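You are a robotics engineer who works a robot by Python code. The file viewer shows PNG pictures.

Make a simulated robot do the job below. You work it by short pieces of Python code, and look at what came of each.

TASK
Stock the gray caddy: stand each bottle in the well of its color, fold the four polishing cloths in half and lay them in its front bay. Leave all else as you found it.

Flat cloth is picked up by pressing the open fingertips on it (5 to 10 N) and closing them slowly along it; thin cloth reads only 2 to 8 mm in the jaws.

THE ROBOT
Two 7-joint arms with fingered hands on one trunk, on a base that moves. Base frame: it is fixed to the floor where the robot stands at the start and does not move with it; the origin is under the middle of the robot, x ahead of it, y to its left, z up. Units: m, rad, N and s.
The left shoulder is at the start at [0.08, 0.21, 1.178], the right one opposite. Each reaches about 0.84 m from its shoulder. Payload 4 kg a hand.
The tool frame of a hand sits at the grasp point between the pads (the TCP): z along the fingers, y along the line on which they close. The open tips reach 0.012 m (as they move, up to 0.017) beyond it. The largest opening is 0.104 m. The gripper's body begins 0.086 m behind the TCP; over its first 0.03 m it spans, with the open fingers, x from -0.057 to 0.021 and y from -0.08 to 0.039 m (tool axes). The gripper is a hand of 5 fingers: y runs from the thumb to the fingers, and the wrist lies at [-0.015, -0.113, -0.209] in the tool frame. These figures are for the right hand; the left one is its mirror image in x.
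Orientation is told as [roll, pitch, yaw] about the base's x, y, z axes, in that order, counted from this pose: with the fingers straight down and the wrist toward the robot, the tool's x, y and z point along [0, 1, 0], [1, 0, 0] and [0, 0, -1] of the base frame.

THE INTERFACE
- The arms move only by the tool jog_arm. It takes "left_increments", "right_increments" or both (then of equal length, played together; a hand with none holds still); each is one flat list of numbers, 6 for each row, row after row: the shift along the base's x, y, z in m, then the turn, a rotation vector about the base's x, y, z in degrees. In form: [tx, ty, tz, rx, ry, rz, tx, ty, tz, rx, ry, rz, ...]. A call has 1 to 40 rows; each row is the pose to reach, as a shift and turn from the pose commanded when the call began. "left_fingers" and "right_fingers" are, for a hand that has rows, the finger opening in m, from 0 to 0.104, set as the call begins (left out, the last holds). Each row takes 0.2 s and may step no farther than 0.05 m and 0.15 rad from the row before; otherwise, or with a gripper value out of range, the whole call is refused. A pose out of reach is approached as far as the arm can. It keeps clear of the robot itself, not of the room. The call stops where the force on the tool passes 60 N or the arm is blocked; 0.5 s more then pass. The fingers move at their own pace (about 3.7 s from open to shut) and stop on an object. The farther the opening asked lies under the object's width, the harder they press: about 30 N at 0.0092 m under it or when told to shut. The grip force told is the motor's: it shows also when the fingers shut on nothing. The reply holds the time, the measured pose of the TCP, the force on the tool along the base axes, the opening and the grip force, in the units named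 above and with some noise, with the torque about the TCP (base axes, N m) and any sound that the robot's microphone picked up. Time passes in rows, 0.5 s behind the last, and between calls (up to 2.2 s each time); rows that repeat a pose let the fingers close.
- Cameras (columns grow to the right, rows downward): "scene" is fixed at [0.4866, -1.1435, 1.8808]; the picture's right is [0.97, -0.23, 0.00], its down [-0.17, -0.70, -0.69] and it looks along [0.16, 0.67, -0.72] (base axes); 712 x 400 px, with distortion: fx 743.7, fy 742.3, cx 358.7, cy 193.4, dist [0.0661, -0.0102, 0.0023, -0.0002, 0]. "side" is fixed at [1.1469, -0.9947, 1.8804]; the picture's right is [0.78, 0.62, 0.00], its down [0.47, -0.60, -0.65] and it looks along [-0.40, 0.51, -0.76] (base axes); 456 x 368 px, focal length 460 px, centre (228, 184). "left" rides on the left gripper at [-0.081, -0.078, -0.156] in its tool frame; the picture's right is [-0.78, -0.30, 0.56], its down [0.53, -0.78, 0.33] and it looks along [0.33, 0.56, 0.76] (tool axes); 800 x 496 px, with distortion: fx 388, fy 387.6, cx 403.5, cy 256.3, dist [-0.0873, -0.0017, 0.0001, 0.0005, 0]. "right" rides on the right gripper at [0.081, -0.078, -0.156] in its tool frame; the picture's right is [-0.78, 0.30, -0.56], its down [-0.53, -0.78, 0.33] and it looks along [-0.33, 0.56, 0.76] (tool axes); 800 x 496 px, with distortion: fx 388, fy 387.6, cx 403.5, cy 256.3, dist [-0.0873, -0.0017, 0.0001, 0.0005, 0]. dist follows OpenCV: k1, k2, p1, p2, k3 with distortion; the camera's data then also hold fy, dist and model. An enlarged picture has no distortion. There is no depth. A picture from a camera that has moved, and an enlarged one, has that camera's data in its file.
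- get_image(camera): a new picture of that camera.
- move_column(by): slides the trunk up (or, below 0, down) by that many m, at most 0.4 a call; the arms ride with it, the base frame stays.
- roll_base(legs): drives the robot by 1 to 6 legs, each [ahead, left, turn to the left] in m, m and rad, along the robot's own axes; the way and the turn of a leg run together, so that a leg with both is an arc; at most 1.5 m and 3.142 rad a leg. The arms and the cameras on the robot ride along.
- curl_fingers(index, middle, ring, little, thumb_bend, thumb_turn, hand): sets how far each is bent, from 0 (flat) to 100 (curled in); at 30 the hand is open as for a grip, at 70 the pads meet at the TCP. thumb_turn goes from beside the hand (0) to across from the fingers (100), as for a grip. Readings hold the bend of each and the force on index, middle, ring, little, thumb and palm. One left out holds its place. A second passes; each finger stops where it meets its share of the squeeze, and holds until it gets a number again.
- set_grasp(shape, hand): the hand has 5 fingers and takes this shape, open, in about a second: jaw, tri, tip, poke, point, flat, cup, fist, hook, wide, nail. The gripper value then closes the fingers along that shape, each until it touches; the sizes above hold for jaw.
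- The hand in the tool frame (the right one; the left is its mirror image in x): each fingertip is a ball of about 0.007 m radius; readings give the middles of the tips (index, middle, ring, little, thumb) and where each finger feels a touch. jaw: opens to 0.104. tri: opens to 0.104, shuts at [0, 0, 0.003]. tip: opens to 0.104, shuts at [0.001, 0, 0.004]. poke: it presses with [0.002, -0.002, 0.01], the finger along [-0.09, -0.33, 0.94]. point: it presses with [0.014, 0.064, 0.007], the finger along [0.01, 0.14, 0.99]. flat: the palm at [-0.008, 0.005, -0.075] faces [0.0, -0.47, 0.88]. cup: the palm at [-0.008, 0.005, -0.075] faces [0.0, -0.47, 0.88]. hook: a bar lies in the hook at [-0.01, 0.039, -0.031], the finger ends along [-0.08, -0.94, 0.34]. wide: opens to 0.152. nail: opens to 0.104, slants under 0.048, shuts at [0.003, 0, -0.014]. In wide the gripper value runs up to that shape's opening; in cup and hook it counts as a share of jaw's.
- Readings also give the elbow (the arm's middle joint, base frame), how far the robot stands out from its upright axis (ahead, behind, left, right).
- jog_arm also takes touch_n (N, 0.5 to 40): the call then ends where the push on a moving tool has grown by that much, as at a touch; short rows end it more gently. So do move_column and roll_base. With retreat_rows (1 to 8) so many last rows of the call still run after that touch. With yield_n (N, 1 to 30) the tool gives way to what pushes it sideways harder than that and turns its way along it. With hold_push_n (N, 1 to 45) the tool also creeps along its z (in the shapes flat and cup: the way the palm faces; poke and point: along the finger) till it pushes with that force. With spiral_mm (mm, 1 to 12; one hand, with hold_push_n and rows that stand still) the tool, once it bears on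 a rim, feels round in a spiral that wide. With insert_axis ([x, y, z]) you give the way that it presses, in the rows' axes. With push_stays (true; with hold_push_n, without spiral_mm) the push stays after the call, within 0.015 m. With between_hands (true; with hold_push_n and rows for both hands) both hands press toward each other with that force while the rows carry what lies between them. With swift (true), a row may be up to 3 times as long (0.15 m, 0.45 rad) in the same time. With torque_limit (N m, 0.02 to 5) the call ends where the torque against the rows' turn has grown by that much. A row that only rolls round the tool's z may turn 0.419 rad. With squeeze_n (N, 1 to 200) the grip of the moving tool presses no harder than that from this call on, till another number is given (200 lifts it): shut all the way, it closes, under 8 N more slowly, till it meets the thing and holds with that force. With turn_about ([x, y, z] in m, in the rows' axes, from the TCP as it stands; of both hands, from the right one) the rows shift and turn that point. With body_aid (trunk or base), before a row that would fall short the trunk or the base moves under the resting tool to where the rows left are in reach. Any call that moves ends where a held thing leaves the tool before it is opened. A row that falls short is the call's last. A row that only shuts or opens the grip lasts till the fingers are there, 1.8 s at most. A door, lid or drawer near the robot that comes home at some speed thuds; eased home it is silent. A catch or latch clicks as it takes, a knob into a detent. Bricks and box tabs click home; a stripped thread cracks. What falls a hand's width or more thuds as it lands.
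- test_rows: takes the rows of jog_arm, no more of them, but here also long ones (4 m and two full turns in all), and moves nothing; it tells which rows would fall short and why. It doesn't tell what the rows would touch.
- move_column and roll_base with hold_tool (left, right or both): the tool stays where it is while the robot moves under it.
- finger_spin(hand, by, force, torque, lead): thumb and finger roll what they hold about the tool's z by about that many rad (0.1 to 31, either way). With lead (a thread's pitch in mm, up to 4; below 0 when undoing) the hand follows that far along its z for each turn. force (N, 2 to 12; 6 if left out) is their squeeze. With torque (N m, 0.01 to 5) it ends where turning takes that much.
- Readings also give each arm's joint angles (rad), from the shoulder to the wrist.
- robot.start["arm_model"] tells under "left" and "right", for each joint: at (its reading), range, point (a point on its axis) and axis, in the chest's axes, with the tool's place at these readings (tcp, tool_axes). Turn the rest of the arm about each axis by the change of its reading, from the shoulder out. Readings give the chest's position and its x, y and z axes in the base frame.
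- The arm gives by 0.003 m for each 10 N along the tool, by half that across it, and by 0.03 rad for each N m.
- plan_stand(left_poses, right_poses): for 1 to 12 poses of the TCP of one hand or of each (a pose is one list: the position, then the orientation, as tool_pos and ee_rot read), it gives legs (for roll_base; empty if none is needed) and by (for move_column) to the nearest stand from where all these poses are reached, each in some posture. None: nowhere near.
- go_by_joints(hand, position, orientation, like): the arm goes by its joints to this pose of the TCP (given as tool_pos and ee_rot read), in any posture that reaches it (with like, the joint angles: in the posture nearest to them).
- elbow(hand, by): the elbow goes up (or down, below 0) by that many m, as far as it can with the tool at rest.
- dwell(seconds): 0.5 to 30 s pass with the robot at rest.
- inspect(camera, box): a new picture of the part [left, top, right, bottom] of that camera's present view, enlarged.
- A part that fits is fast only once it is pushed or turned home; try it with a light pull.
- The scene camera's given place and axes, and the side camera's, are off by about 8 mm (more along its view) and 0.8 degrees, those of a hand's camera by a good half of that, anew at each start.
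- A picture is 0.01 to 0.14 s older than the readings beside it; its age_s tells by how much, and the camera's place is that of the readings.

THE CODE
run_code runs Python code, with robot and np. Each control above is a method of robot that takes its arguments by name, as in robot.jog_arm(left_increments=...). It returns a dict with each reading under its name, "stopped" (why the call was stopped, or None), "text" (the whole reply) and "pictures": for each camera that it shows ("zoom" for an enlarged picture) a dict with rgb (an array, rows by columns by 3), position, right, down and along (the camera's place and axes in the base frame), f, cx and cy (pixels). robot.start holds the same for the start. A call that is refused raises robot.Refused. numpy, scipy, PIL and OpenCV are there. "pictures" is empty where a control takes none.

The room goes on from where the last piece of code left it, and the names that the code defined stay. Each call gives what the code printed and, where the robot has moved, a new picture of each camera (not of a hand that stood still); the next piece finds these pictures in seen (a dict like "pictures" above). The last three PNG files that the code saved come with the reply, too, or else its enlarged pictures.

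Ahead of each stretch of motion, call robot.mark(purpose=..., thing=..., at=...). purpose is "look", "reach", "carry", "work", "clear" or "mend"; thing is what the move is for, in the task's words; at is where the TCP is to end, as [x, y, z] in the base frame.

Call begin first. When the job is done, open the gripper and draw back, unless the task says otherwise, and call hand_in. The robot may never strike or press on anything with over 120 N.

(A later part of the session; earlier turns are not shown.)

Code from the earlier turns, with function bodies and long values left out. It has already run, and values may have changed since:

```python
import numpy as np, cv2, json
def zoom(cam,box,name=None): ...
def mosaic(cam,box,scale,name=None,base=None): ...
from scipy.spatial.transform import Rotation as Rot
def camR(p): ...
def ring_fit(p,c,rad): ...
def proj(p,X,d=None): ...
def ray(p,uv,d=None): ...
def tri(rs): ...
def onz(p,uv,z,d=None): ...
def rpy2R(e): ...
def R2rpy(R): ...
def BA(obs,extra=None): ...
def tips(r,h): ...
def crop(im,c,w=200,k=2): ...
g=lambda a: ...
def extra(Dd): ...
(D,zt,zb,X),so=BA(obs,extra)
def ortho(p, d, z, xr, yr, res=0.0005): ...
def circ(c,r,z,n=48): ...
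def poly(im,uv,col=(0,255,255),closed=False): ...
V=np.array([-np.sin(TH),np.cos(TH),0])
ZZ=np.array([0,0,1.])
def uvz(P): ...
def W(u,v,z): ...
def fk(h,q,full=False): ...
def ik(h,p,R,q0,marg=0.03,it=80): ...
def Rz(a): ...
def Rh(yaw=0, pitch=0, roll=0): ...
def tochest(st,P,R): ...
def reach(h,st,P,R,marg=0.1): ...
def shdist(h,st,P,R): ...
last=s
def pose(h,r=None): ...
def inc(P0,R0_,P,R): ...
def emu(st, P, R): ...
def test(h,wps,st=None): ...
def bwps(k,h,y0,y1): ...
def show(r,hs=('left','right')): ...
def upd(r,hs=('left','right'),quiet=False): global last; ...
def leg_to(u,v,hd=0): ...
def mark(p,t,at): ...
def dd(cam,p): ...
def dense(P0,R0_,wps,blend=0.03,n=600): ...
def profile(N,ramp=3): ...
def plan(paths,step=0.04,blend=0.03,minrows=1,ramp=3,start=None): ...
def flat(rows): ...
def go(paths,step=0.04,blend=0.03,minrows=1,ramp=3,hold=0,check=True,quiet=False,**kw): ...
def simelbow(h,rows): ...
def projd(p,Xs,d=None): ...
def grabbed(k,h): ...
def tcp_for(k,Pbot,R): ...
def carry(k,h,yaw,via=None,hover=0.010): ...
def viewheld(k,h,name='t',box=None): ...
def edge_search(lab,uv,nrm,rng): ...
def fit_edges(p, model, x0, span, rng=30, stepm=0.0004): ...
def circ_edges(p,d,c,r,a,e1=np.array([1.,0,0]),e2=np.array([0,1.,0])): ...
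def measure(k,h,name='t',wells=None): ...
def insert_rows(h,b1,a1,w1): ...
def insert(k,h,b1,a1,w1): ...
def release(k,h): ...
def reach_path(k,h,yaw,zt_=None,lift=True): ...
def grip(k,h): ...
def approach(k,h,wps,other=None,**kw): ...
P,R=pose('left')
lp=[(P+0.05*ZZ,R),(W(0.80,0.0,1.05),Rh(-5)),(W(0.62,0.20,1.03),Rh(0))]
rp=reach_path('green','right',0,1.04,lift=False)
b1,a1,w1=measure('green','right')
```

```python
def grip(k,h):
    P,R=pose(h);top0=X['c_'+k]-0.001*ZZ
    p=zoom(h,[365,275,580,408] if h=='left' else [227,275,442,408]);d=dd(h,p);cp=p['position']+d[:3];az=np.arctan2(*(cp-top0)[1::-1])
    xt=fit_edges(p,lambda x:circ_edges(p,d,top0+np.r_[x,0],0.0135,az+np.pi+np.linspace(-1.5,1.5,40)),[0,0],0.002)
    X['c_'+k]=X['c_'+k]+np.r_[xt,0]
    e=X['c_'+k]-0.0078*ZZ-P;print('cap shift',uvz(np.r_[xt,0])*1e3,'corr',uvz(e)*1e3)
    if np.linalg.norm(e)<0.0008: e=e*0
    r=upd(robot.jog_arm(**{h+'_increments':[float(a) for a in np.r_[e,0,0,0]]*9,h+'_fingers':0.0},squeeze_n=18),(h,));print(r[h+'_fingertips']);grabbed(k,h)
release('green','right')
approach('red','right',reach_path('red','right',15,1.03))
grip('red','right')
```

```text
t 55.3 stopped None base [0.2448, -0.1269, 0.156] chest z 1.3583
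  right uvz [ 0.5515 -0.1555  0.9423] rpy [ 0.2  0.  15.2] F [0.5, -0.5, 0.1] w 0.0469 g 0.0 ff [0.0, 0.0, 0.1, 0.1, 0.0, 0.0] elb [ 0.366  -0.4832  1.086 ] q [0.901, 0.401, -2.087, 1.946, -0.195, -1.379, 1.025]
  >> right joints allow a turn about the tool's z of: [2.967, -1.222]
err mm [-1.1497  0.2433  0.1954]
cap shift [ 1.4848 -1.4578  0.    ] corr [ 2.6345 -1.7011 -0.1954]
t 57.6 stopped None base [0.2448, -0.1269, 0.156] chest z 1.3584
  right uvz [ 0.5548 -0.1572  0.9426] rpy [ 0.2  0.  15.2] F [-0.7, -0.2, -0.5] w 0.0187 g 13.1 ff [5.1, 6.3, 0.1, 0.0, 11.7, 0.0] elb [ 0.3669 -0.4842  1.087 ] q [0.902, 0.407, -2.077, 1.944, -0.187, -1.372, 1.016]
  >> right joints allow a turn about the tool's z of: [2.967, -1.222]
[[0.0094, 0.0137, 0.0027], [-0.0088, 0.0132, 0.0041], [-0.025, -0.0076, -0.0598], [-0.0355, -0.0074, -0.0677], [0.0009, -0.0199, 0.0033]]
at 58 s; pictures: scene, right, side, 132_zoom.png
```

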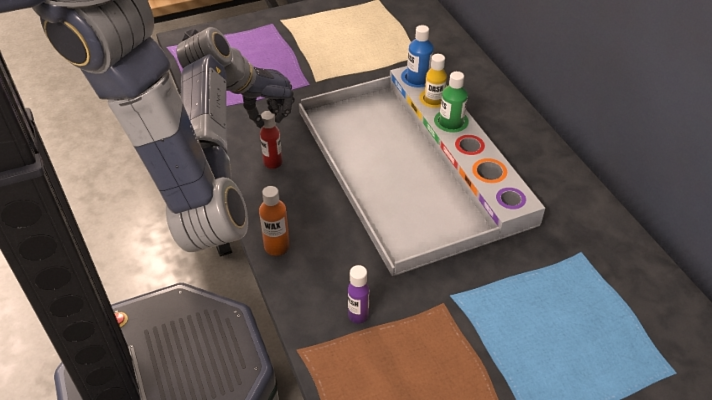

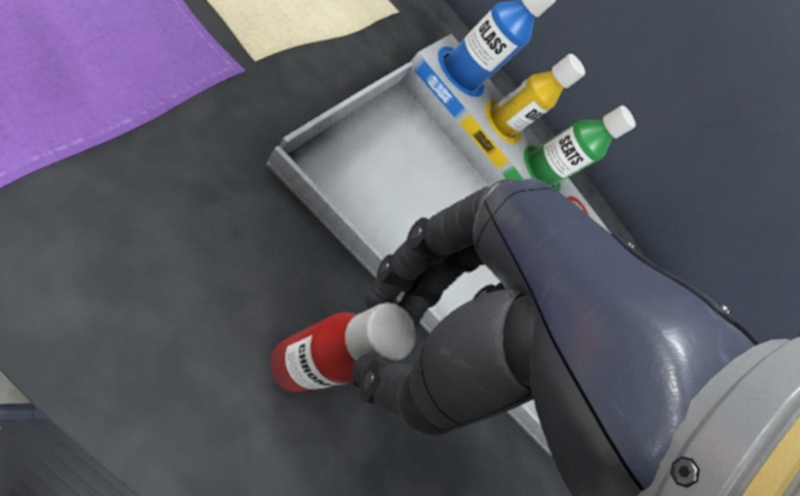

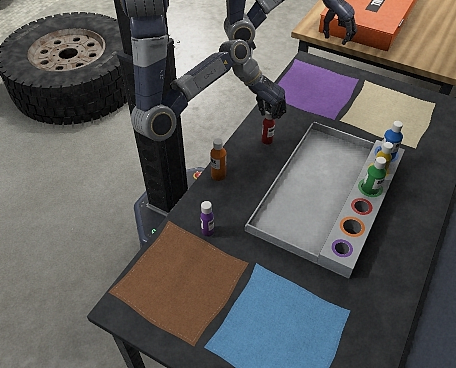

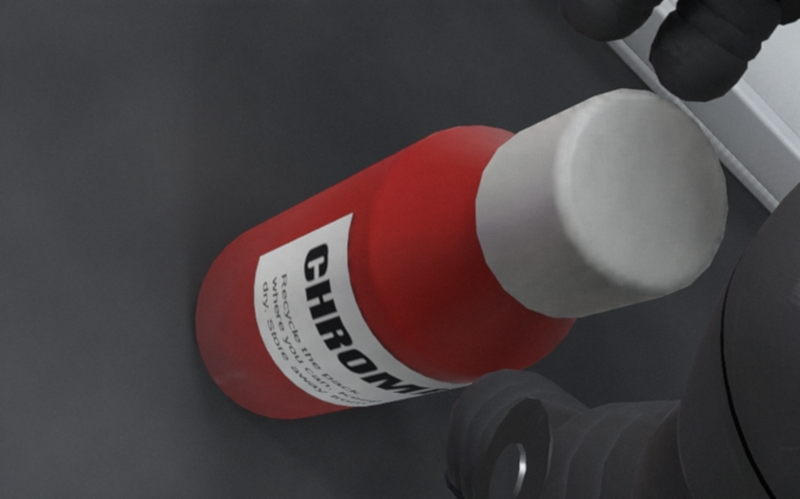

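```python
carry('red','right',0)
b1,a1,w1=measure('red','right')
```

```text
t 61.3 stopped None base [0.2448, -0.1269, 0.156] chest z 1.3588
  right uvz [ 0.9146 -0.3072  1.0029] rpy [-0.1  0.  -0.1] F [0.7, 0.4, -1.6] w 0.0165 g 18.3 ff [7.5, 7.6, 0.1, 0.0, 16.8, 0.0] elb [ 0.5328 -0.4607  1.188 ] q [0.293, 1.0, -0.993, 0.923, 0.476, -1.031, 0.518]
  >> right joints allow a turn about the tool's z of: [1.047, -1.047]
red top shift [-0.9709  0.2596  0.    ] bottom shift [-4.0831  1.6787  0.    ] well shift [ 0.5761 -0.1952  0.    ] tilt deg [ 1.3968 -0.2928] bottom-well mm [-4.2352  1.1526 10.0249]
at 61 s; pictures: scene, right, side, t.png
```

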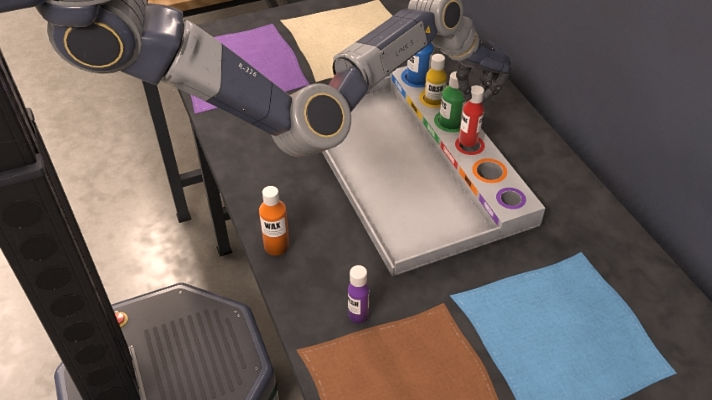

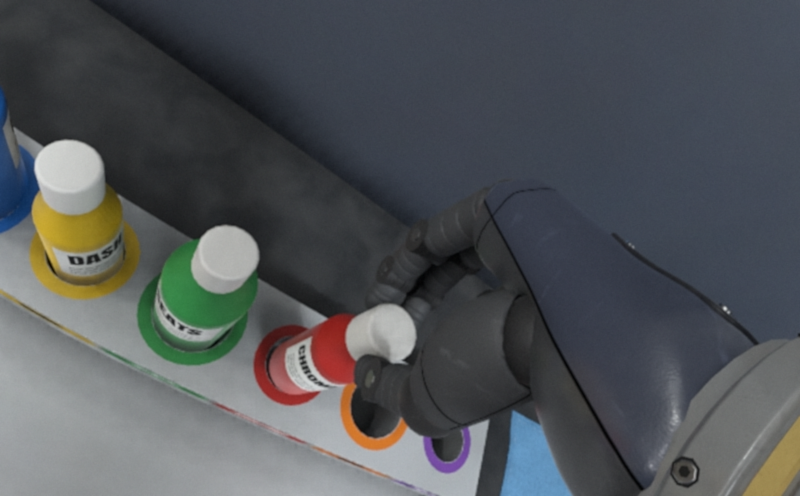

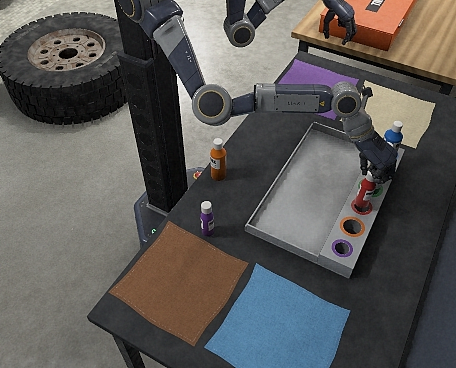

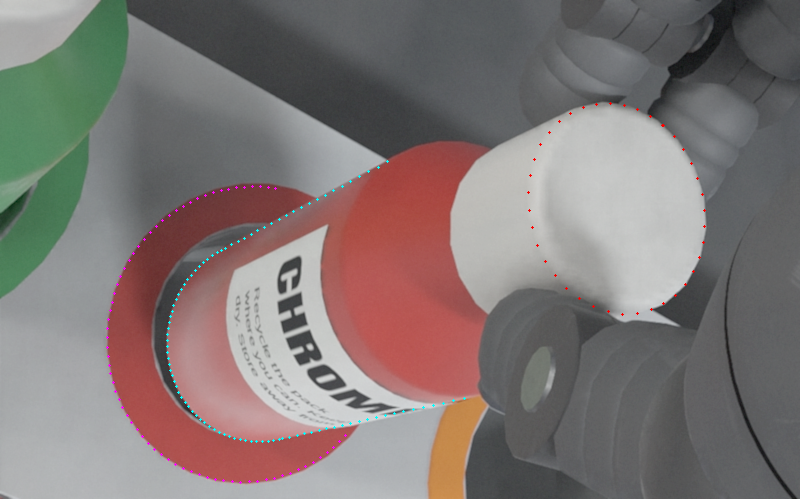

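```python
zf=insert('red','right',b1,a1,w1)
p=zoom('right',[227,275,442,408],'t')
for yaw in (0,20,40):
    rp=reach_path('orange','right',yaw,1.015)
    rows=plan({'right':rp},0.035,0.02,ramp=4)
    print(yaw,robot.test_rows(**flat(rows))['text'][:200])
    if yaw!=20: simelbow('right',{'right':rows['right'][2::2]})
```

```text
t 64.8 stopped None base [0.2448, -0.1269, 0.156] chest z 1.3589
  right uvz [ 0.9155 -0.3075  0.9485] rpy [-0.2 -1.5 -0. ] F [0.9, 0.0, 1.5] w 0.0171 g 18.0 ff [8.6, 10.5, 0.0, 0.0, 18.0, 0.0] elb [ 0.5223 -0.4509  1.17  ] q [0.262, 0.927, -0.998, 0.815, 0.414, -0.867, 0.532]
  >> right joints allow a turn about the tool's z of: [1.047, -1.047]
foot z 0.8271012324901987 [[0.0079, 0.0131, 0.0041], [-0.0097, 0.0125, 0.0029], [-0.0247, -0.0043, -0.0656], [-0.0371, -0.005, -0.0716], [-0.0013, -0.0195, 0.0026]]
0 every row is in reach
right fingertips at the last pose, as now bent (base frame): [[0.553, -0.271, 0.956], [0.555, -0.289, 0.958], [0.541, -0.306, 1.027], [0.542, -0.318, 1.032], [0.522, -0.285, 0.95
[ 0.9152 -0.3075  0.9988] [ 0.5292 -0.4582  1.1827] [ 0.29  0.98 -0.98  0.92  0.45 -0.99  0.52] 0.0001
[ 0.8588 -0.315   1.015 ] [ 0.4919 -0.4851  1.1559] [ 0.46  0.86 -1.03  1.26  0.38 -1.16  0.56] 0.0
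[ 0.7923 -0.3239  1.015 ] [ 0.4397 -0.4978  1.1239] [ 0.64  0.7  -1.11  1.56  0.3  -1.28  0.55] 0.0
[ 0.7258 -0.3328  1.015 ] [ 0.3784 -0.491   1.0944] [ 0.87  0.51 -1.22  1.82  0.2  -1.37  0.49] 0.0
[ 0.6593 -0.3417  1.015 ] [ 0.3003 -0.4356  1.0657] [ 1.28  0.21 -1.47  2.05  0.06 -1.43  0.26] 0.0002
[ 0.5928 -0.3506  1.015 ] [ 0.2457 -0.5096  1.0984] [ 1.84  0.48 -2.15  2.25  0.11 -1.37  0.5 ] 0.0
[ 0.5263 -0.3595  1.015 ] [ 0.2181 -0.6002  1.1834] [ 1.87  0.89 -2.43  2.42  0.04 -1.22  0.9 ] 0.0002
[ 0.4895 -0.3644  0.9872] [ 0.2127 -0.625   1.225 ] [ 1.87  1.05 -2.57  2.4  -0.02 -1.09  1.05] 0.0148
[ 0.4894 -0.3644  0.9621] [ 0.2141 -0.6205  1.216 ] [ 1.87  1.02 -2.57  2.32 -0.   -1.04  1.02] 0.0227
20 every row is in reach
right fingertips at the last pose, as now bent (base frame): [[0.549, -0.267, 0.956], [0.557, -0.283, 0.958], [0.55, -0.304, 1.027], [0.555, -0.315, 1.032], [0.524, -0.291, 0.958
40 every row is in reach
right fingertips at the last pose, as now bent (base frame): [[0.544, -0.266, 0.956], [0.557, -0.278, 0.958], [0.557, -0.3, 1.027], [0.566, -0.308, 1.032], [0.529, -0.296, 0.958]
[ 0.9152 -0.3075  0.9988] [ 0.5292 -0.4583  1.1827] [ 0.29  0.98 -0.98  0.92  0.45 -0.99  0.52] 0.0001
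[ 0.8588 -0.315   1.015 ] [ 0.4898 -0.4896  1.1566] [ 0.48  0.86 -1.03  1.25  0.45 -1.13  0.44] 0.0
[ 0.7923 -0.3239  1.015 ] [ 0.4353 -0.5071  1.1266] [ 0.7   0.71 -1.11  1.54  0.46 -1.21  0.3 ] 0.0002
[ 0.7258 -0.3328  1.015 ] [ 0.3742 -0.5059  1.1004] [ 0.95  0.55 -1.22  1.78  0.48 -1.28  0.12] 0.0
[ 0.6593 -0.3417  1.015 ] [ 0.3071 -0.4732  1.0766] [ 1.32  0.35 -1.41  1.99  0.49 -1.37 -0.16] 0.0001
[ 0.5928 -0.3506  1.015 ] [ 0.2417 -0.5041  1.0965] [ 1.87  0.48 -1.91  2.17  0.64 -1.32 -0.24] 0.0001
[ 0.5263 -0.3595  1.015 ] [ 0.207  -0.6246  1.2282] [ 1.87  1.08 -2.18  2.31  0.83 -0.86 -0.03] 0.0001
[ 0.4895 -0.3644  0.9872] [ 0.2037 -0.6459  1.2865] [ 1.87  1.27 -2.41  2.29  0.73 -0.57  0.02] 0.0
[ 0.4894 -0.3644  0.9621] [ 0.2057 -0.6426  1.2725] [ 1.87  1.22 -2.48  2.22  0.67 -0.53  0.02] 0.0
at 65 s; pictures: scene, right, side, t.png
```

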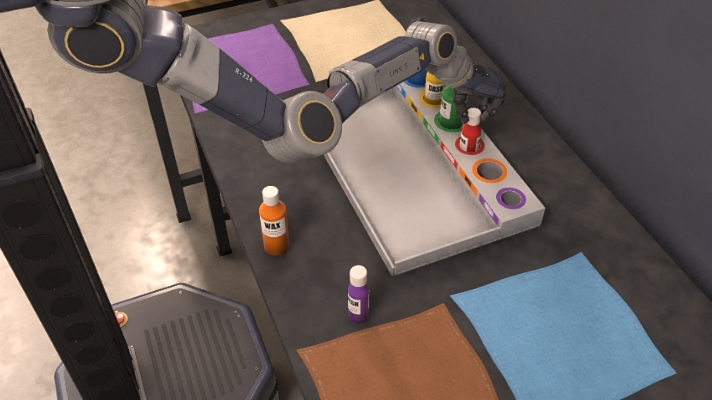

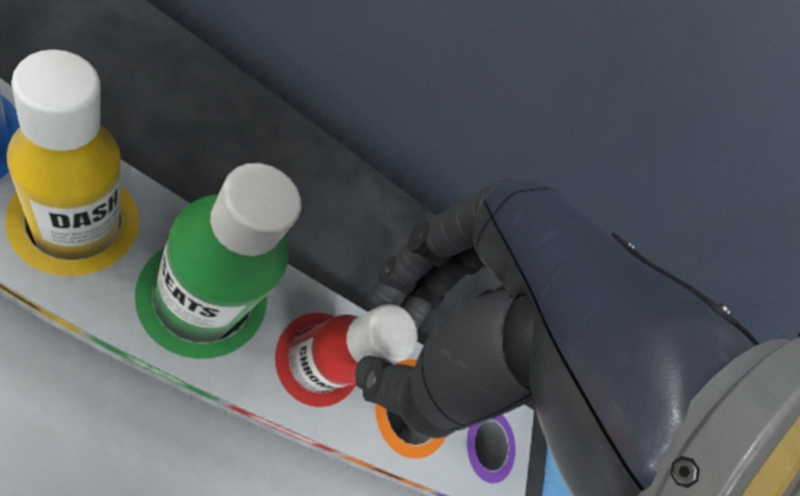

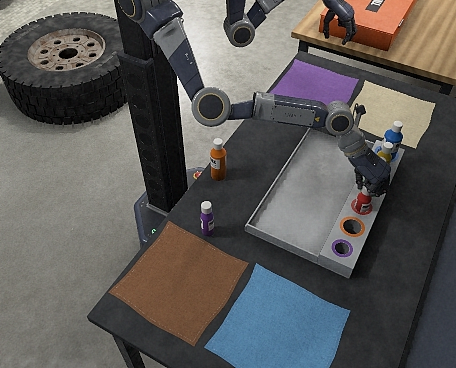

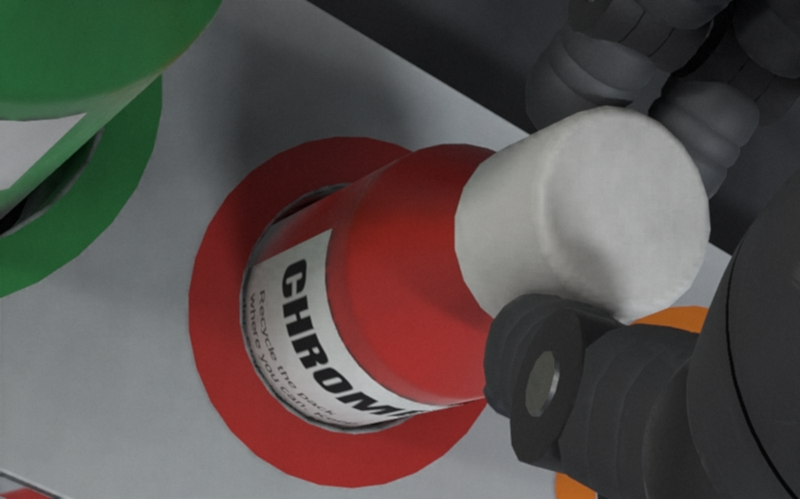

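```python
release('red','right')
approach('orange','right',reach_path('orange','right',30,1.012))
grip('orange','right')
```

```text
t 70.8 stopped None base [0.2448, -0.1269, 0.156] chest z 1.3584
  right uvz [ 0.4882 -0.3648  0.9625] rpy [ 0.   0.  29.8] F [-0.8, -0.2, 0.0] w 0.0462 g 0.1 ff [0.0, 0.1, 0.0, 0.0, 0.0, 0.1] elb [ 0.2078 -0.6458  1.272 ] q [1.864, 1.223, -2.562, 2.267, 0.276, -0.571, 0.496]
  >> right joints allow a turn about the tool's z of: [0.0, -0.524]
err mm [-1.2681 -0.4021  0.4455]
cap shift [ 1.2574 -2.2313  0.    ] corr [ 2.5255 -1.8292 -0.4455]
t 73.6 stopped None base [0.2448, -0.1269, 0.156] chest z 1.3582
  right uvz [ 0.4917 -0.3671  0.9617] rpy [ 0.   0.  29.9] F [-0.4, 0.3, 0.1] w 0.017 g 13.0 ff [6.4, 4.9, 0.0, 0.0, 11.3, 0.1] elb [ 0.2162 -0.6502  1.277 ] q [1.829, 1.243, -2.553, 2.258, 0.267, -0.559, 0.538]
  >> right joints allow a turn about the tool's z of: [0.0, -0.349]
[[0.0094, 0.0155, 0.003], [-0.0095, 0.013, 0.0046], [-0.0244, -0.0065, -0.0645], [-0.036, -0.0069, -0.0696], [-0.0014, -0.0203, 0.0036]]
at 74 s; pictures: scene, right, side, 148_zoom.png
```

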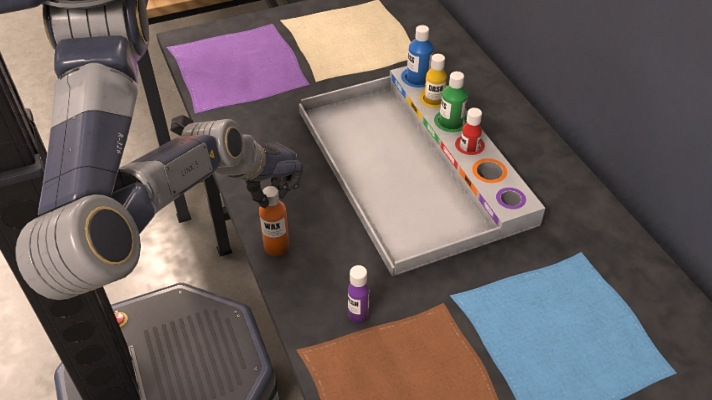

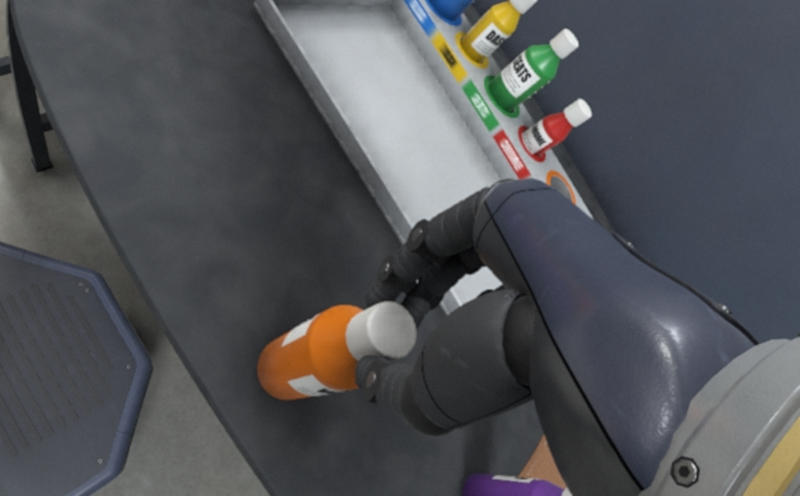

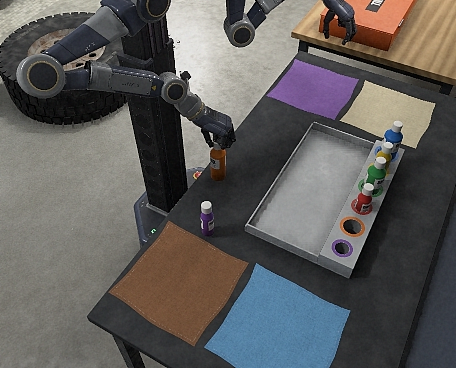

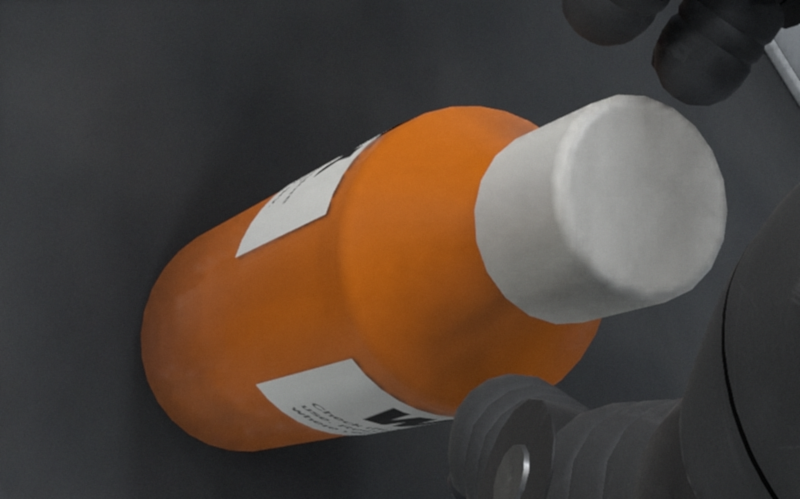

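```python
carry('orange','right',0)
b1,a1,w1=measure('orange','right')
```

```text
t 77.3 stopped None base [0.2448, -0.1269, 0.156] chest z 1.3592
  right uvz [ 0.9138 -0.3847  1.0217] rpy [-0.2  0.3  0.3] F [2.0, 1.7, -2.7] w 0.0162 g 18.1 ff [10.1, 7.3, 0.0, 0.0, 16.5, 0.0] elb [ 0.5397 -0.5429  1.288 ] q [0.548, 1.328, -1.642, 0.967, 1.049, -0.813, 0.607]
  >> right joints allow a turn about the tool's z of: [1.396, -1.047]
orange top shift [-0.2317  0.443   0.    ] bottom shift [-3.4779 -2.0675  0.    ] well shift [ 0.8883 -0.1448  0.    ] tilt deg [1.5442 1.2039] bottom-well mm [-5.2453 -1.3818  9.679 ]
at 77 s; pictures: scene, right, side, t.png
```

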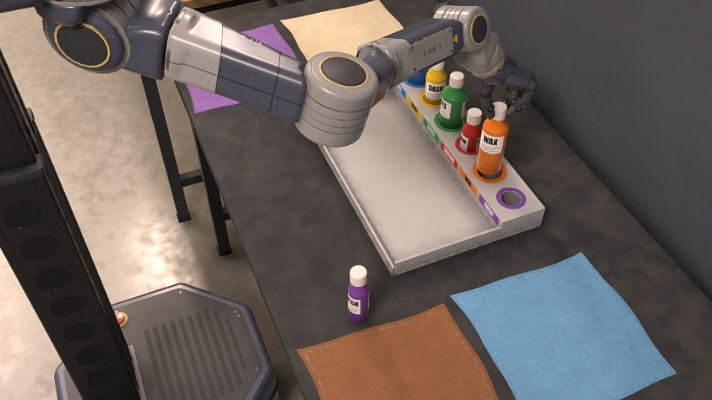

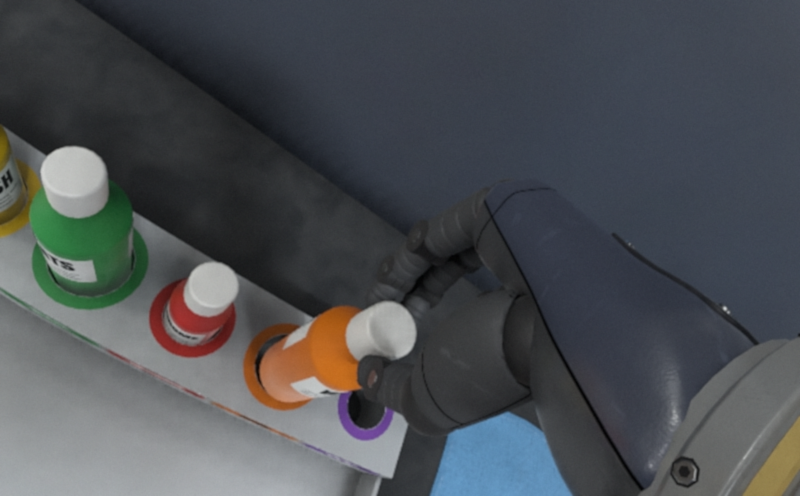

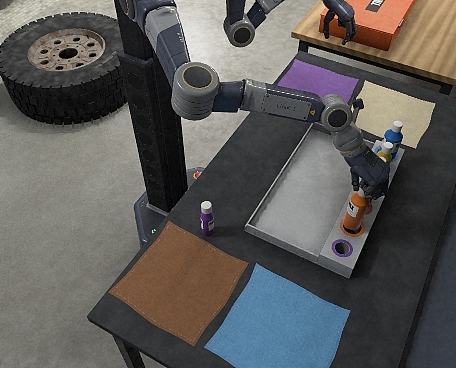

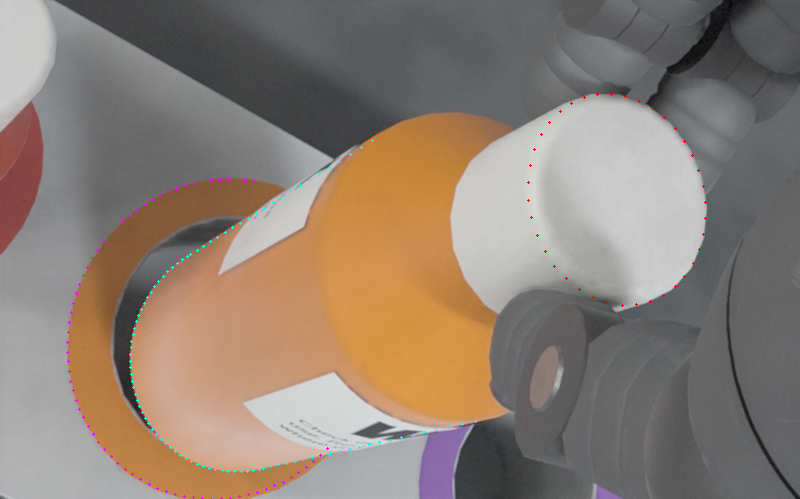

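```python
zf=insert('orange','right',b1,a1,w1)
p=zoom('right',[227,275,442,408],'t')
if last['stopped'] is None and zf<0.829 and abs(last['right_force'][2])<6:
    release('orange','right')
    approach('purple','right',reach_path('purple','right',0,1.012))
    grip('purple','right')
```

```text
t 80.8 stopped None base [0.2448, -0.1269, 0.156] chest z 1.3587
  right uvz [ 0.9157 -0.3868  0.9676] rpy [ 0.8 -1.7 -0.1] F [0.2, 0.3, -0.1] w 0.0165 g 17.9 ff [11.2, 8.1, 0.0, 0.1, 17.1, 0.0] elb [ 0.5351 -0.534   1.257 ] q [0.532, 1.218, -1.665, 0.881, 0.965, -0.674, 0.632]
  >> right joints allow a turn about the tool's z of: [1.222, -0.175]
foot z 0.8271023623187115 [[0.0082, 0.0137, 0.0039], [-0.0085, 0.0126, 0.0042], [-0.0258, -0.0046, -0.0664], [-0.0367, -0.0062, -0.0697], [-0.0009, -0.0196, 0.0035]]
t 86.7 stopped None base [0.2448, -0.1269, 0.156] chest z 1.358
  right uvz [ 0.5657 -0.5598  0.9381] rpy [0.2 0.1 0.3] F [0.4, 0.3, -0.4] w 0.0454 g 0.1 ff [0.0, 0.0, 0.0, 0.0, 0.0, 0.0] elb [ 0.2001 -0.6496  1.296 ] q [1.869, 1.319, -2.26, 1.859, 0.738, -0.41, 0.48]
  >> right joints allow a turn about the tool's z of: [0.0, -0.175]
err mm [-0.9006 -0.0545  0.6459]
cap shift [ 1.3218 -1.8365  0.    ] corr [ 2.2224 -1.782  -0.6459]
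t 88.7 stopped None base [0.2448, -0.1269, 0.156] chest z 1.358
  right uvz [ 0.5681 -0.5619  0.9375] rpy [0.2 0.1 0.3] F [-0.4, -0.5, -0.5] w 0.0178 g 17.9 ff [8.6, 9.2, 0.0, 0.0, 17.1, 0.0] elb [ 0.2029 -0.6511  1.297 ] q [1.859, 1.323, -2.257, 1.847, 0.749, -0.403, 0.478]
  >> right joints allow a turn about the tool's z of: [0.0, -0.175]
[[0.0095, 0.015, 0.0043], [-0.0084, 0.015, 0.0042], [-0.0243, -0.0073, -0.0624], [-0.0361, -0.0079, -0.0677], [0.0003, -0.0172, 0.0033]]
at 89 s; pictures: scene, right, side, t.png
```

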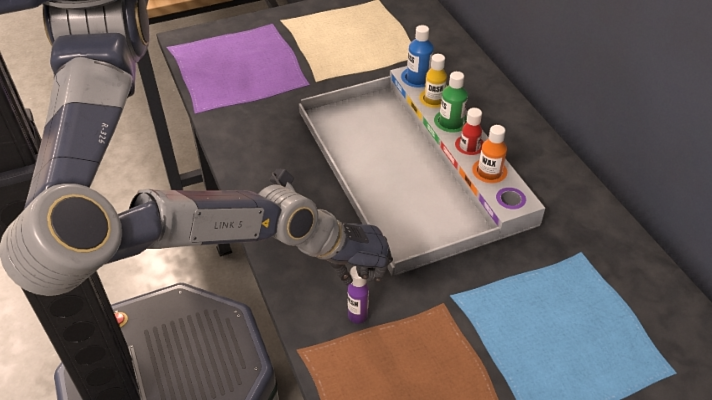

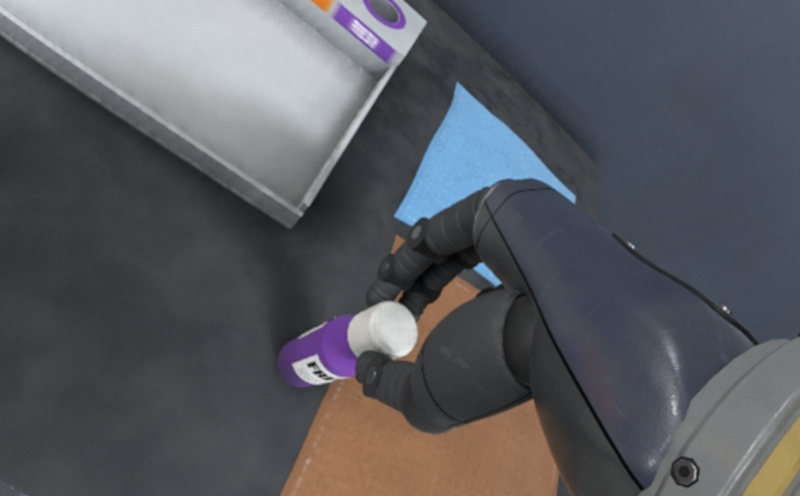

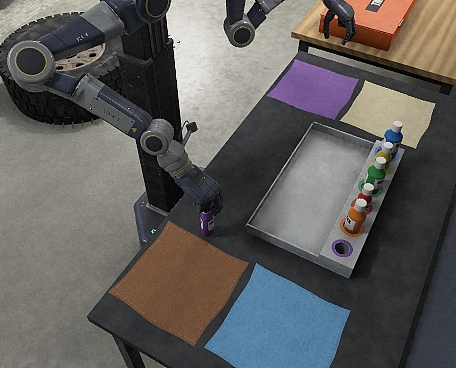

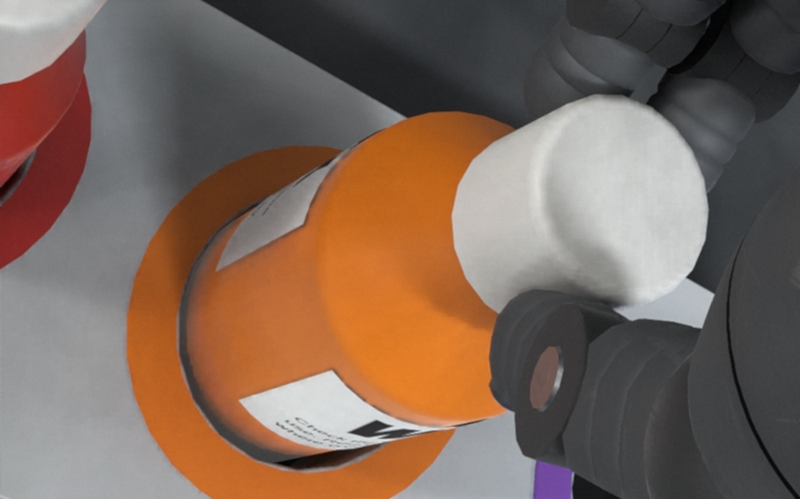

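```python
carry('purple','right',0)
b1,a1,w1=measure('purple','right')
```

```text
t 92.7 stopped None base [0.2448, -0.1269, 0.156] chest z 1.3586
  right uvz [ 0.9141 -0.4628  0.9987] rpy [ 0.  -0.1 -0.1] F [-0.4, -0.5, -0.9] w 0.0173 g 17.5 ff [9.6, 8.7, 0.0, 0.0, 16.9, 0.0] elb [ 0.5215 -0.5673  1.292 ] q [0.651, 1.335, -1.744, 0.869, 1.251, -0.667, 0.396]
  >> right joints allow a turn about the tool's z of: [1.396, -0.873]
purple top shift [-0.1974  0.0322  0.    ] bottom shift [-1.8548 -0.8122  0.    ] well shift [ 0.4452 -0.3765  0.    ] tilt deg [0.5429 0.5656] bottom-well mm [-1.4555 -0.3652 10.8706]
at 93 s; pictures: scene, right, side, t.png
```

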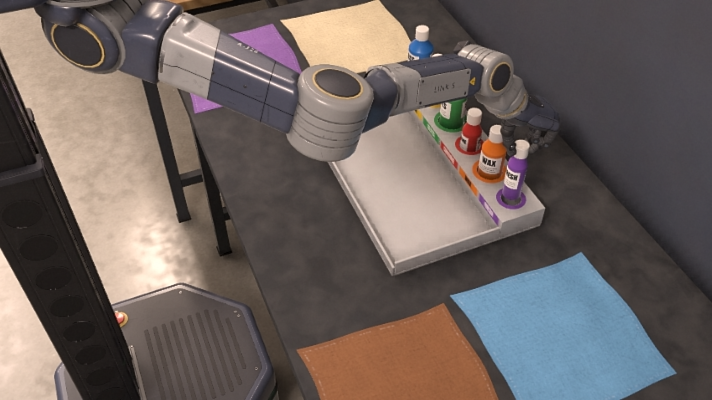

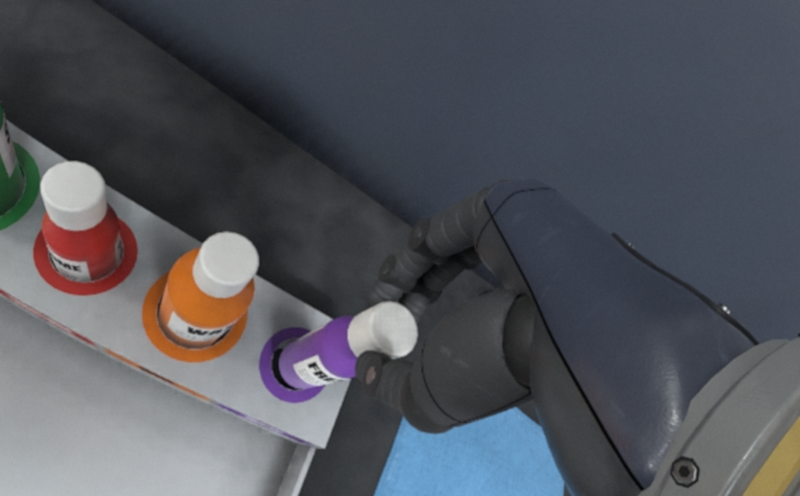

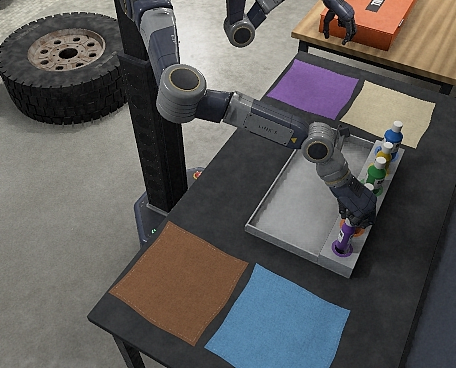

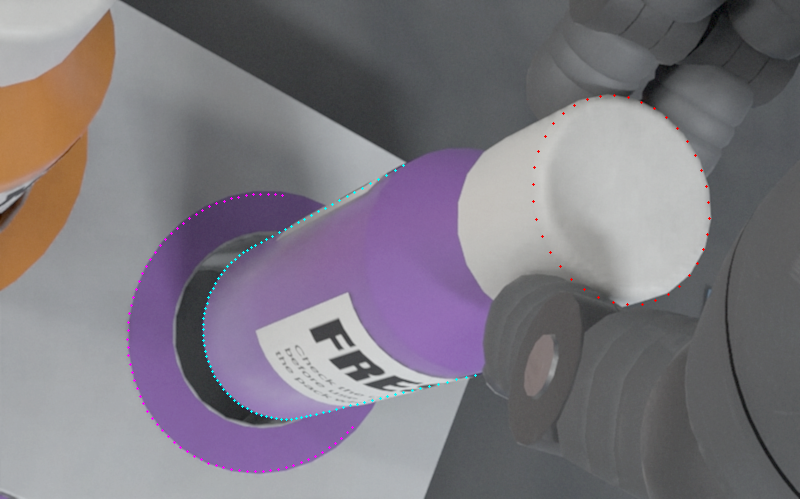

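```python
zf=insert('purple','right',b1,a1,w1)
p=zoom('right',[227,275,442,408],'t')
if last['stopped'] is None and zf<0.829 and abs(last['right_force'][2])<6:
    show(release('purple','right'))
```

```text
t 96.1 stopped None base [0.2448, -0.1269, 0.156] chest z 1.3585
  right uvz [ 0.9152 -0.4634  0.9434] rpy [ 0.5 -0.4 -0.3] F [0.5, -1.3, 1.8] w 0.0173 g 18.1 ff [9.7, 9.0, 0.0, 0.1, 17.5, 0.0] elb [ 0.5256 -0.5487  1.262 ] q [0.593, 1.23, -1.759, 0.724, 1.276, -0.555, 0.321]
  >> right joints allow a turn about the tool's z of: [1.222, 0.0]
foot z 0.8270997911249091 [[0.0088, 0.0151, 0.0036], [-0.0084, 0.015, 0.0042], [-0.0252, -0.0036, -0.0661], [-0.0362, -0.0051, -0.0702], [0.0003, -0.0172, 0.0033]]
t 97.8 stopped None base [0.2448, -0.1269, 0.156] chest z 1.3584
  left uvz [0.62   0.1992 1.0297] rpy [-0.3 -0.3  0. ] F [1.0, -0.7, -1.8] w 0.0459 g 0.2 ff [0.0, 0.0, 0.0, 0.1, 0.0, 0.1] elb [0.3326 0.0451 1.059 ] q [0.26, 0.154, 0.482, 2.011, 0.361, -1.642, -0.63]
  right uvz [ 0.9147 -0.4632  0.9419] rpy [ 0.5 -0.3 -0.3] F [0.6, -0.7, -1.6] w 0.0458 g 0.1 ff [0.1, 0.0, 0.0, 0.1, 0.0, 0.0] elb [ 0.5256 -0.5487  1.261 ] q [0.593, 1.229, -1.759, 0.723, 1.276, -0.555, 0.319]
  >> right joints allow a turn about the tool's z of: [1.222, 0.0]
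at 98 s; pictures: scene, right, side, t.png
```

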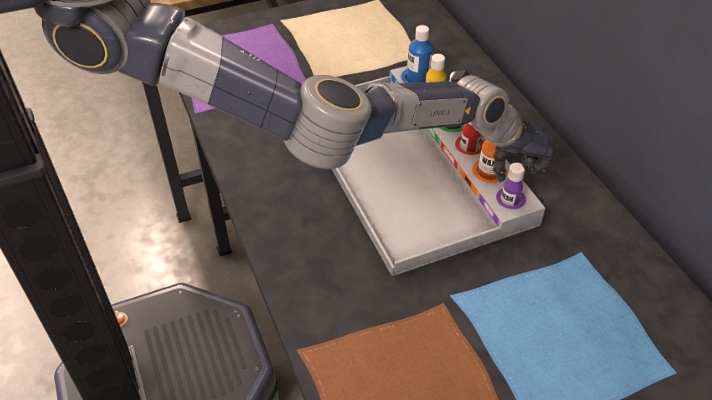

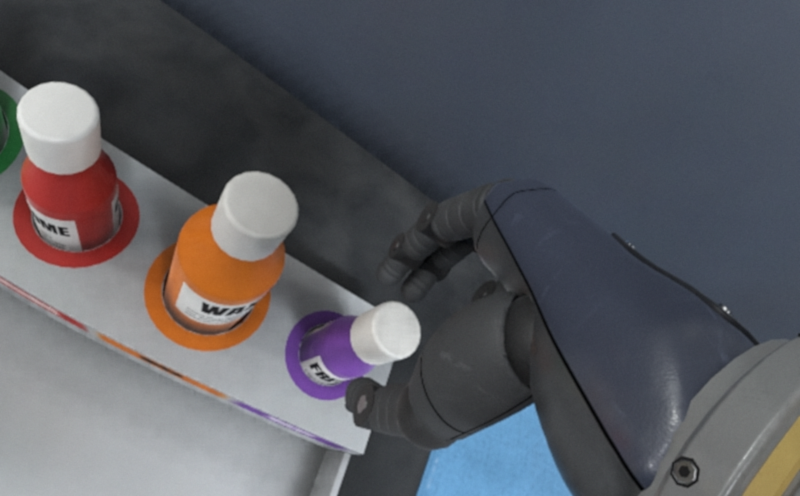

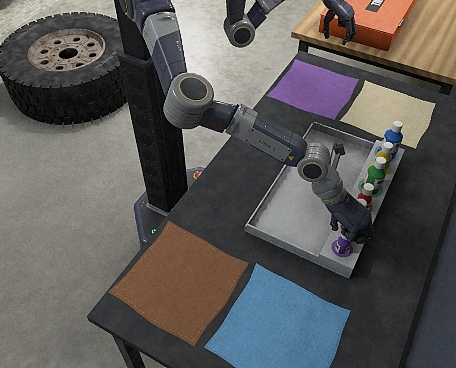

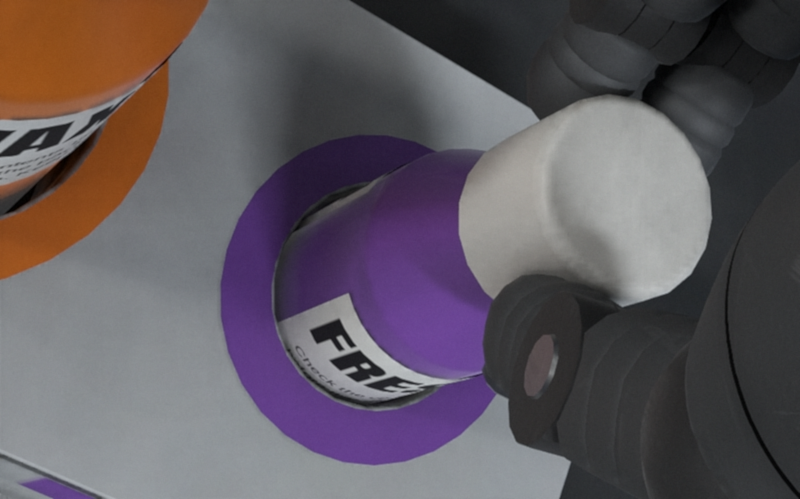

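```python
CL={'purple':['pA','pB','pC','pD'],'beige':['eA','eB','eC','eD'],'brown':['brA','brB','brC','brD'],'blue':['blA','blB','blC','blD']}
CC={k:uvz(np.array([X[n] for n in v])) for k,v in CL.items()}
for k,c in CC.items(): print(k,c.mean(0),'mid left',(c[0]+c[3])/2,'mid right',(c[1]+c[2])/2)
HS=0.105;YW=12
def RH(h,pitch=0): # yawed inward, then pitched about the fold line (fingers forward for pitch>0)
    sg=1 if h=='left' else -1
    return Rot.from_rotvec(-V*np.radians(pitch)).as_matrix()@Rh(-sg*YW)
def both(wps,hs=HS):
    return {h:[(W(u,v+sg*hs,z),RH(h,pt)) for u,v,z,pt in wps] for h,sg in(('left',1),('right',-1))}
def test2(paths,st=None):
    kw={}
    for h,wps in paths.items():
        P0,R0_=pose(h);rows=[]
        for P,R in wps:
            if st is not None: P,R=emu(st,P,R)
            rows+=inc(P0,R0_,P,R)
        kw[h+'_increments']=[float(a) for a in rows]
    try: return robot.test_rows(**kw)['text'].split('\nleft fingertips')[0]
    except robot.Refused as e: return 'REFUSED '+str(e)
for st in [(0.24,0.02,0,1.30),(0.22,0.02,0,1.28)]:
    seq=[(0.576,0.182,0.95,0),(0.576,0.182,0.832,0),(0.576,0.182,0.97,0),(0.62,0.15,1.01,0),(0.82,-0.205,1.0,10),(0.82,-0.205,0.94,15),(0.72,-0.205,0.845,30),(0.68,-0.205,0.92,20),(0.858,0.182,0.92,0),(0.858,0.182,0.832,0),(0.858,0.182,0.99,0),(0.8,0.1,1.0,0),(0.82,-0.205,1.0,10)]
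    print(st,test2(both(seq),st))
```

```text
purple [0.5764 0.1824 0.8227] mid left [0.5758 0.3119 0.8227] mid right [0.577  0.0529 0.8228]
beige [0.8575 0.1812 0.8227] mid left [0.8595 0.3105 0.8227] mid right [0.8555 0.0519 0.8226]
brown [ 0.5763 -0.7157  0.8227] mid left [ 0.5804 -0.5863  0.8227] mid right [ 0.5723 -0.8451  0.8227]
blue [ 0.8579 -0.7156  0.8226] mid left [ 0.8597 -0.5859  0.8225] mid right [ 0.856  -0.8453  0.8227]
(0.24, 0.02, 0, 1.3) every row is in reach
(0.22, 0.02, 0, 1.28) every row is in reach
at 98 s; pictures: scene, side
```

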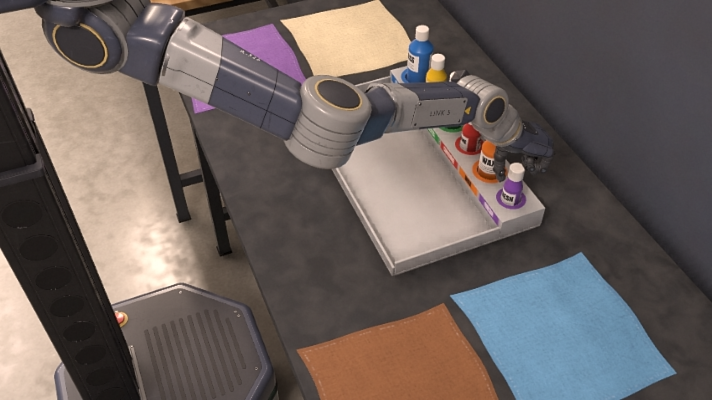

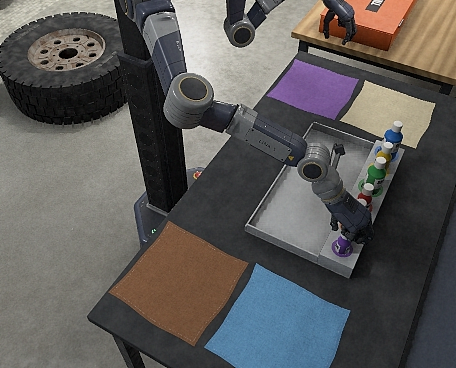

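```python
P,R=pose('right')
T=W(0.62,-0.16,1.0)
mark('clear','purple bottle',T)
go({'right':[(P+0.055*ZZ,R),(W(0.78,-0.44,1.005),Rh(3)),(T,RH('right'))]},blend=0.03,ramp=4)
mark('reach','purple polishing cloth',W(0.576,0.077,0.833))
upd(robot.roll_base(legs=[leg_to(0.235,0.02)]))
upd(robot.move_column(by=-0.065))
```

```text
t 102.1 stopped None base [0.2448, -0.1269, 0.156] chest z 1.3587
  right uvz [ 0.6191 -0.1598  0.9986] rpy [-0.1 -0.3 12.1] F [0.9, 0.2, -0.5] w 0.0458 g 0.1 ff [0.0, 0.0, 0.0, 0.1, 0.0, 0.0] elb [ 0.5287 -0.4985  1.206 ] q [0.426, 1.019, -1.845, 1.929, 0.316, -1.428, 1.435]
  >> right joints allow a turn about the tool's z of: [1.745, -1.047]
t 104.3 stopped None base [0.2289, 0.0578, 0.171] chest z 1.3587
  left uvz [0.6313 0.3878 1.0289] rpy [-0.4 -0.1  0.4] F [1.6, -1.5, -0.7] w 0.0459 g 0.1 ff [0.1, 0.1, 0.0, 0.0, 0.0, 0.0] elb [0.3456 0.2304 1.06  ] q [0.258, 0.155, 0.48, 2.007, 0.358, -1.644, -0.628]
  right uvz [0.6326 0.0284 0.9986] rpy [-0.1 -0.3 12.3] F [0.4, -0.7, -1.4] w 0.0458 g 0.1 ff [0.0, 0.0, 0.0, 0.0, 0.1, 0.0] elb [ 0.544  -0.3116  1.206 ] q [0.426, 1.019, -1.845, 1.927, 0.316, -1.428, 1.435]
t 105.7 stopped None base [0.229, 0.0577, 0.171] chest z 1.2936
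  left uvz [0.6315 0.3865 0.9646] rpy [-0.3 -0.1  0.4] F [-0.3, 1.2, -2.0] w 0.0459 g 0.0 ff [0.0, 0.0, 0.0, 0.1, 0.0, 0.0] elb [0.3456 0.2304 0.995 ] q [0.25, 0.157, 0.489, 2.009, 0.356, -1.644, -0.63]
  right uvz [0.6328 0.0277 0.9342] rpy [-0.1 -0.4 12.5] F [-0.2, 0.2, 0.0] w 0.0458 g 0.1 ff [0.0, 0.0, 0.0, 0.0, 0.1, 0.0] elb [ 0.545  -0.3117  1.142 ] q [0.426, 1.021, -1.843, 1.927, 0.318, -1.429, 1.435]
at 106 s; pictures: scene, right, left, side
```

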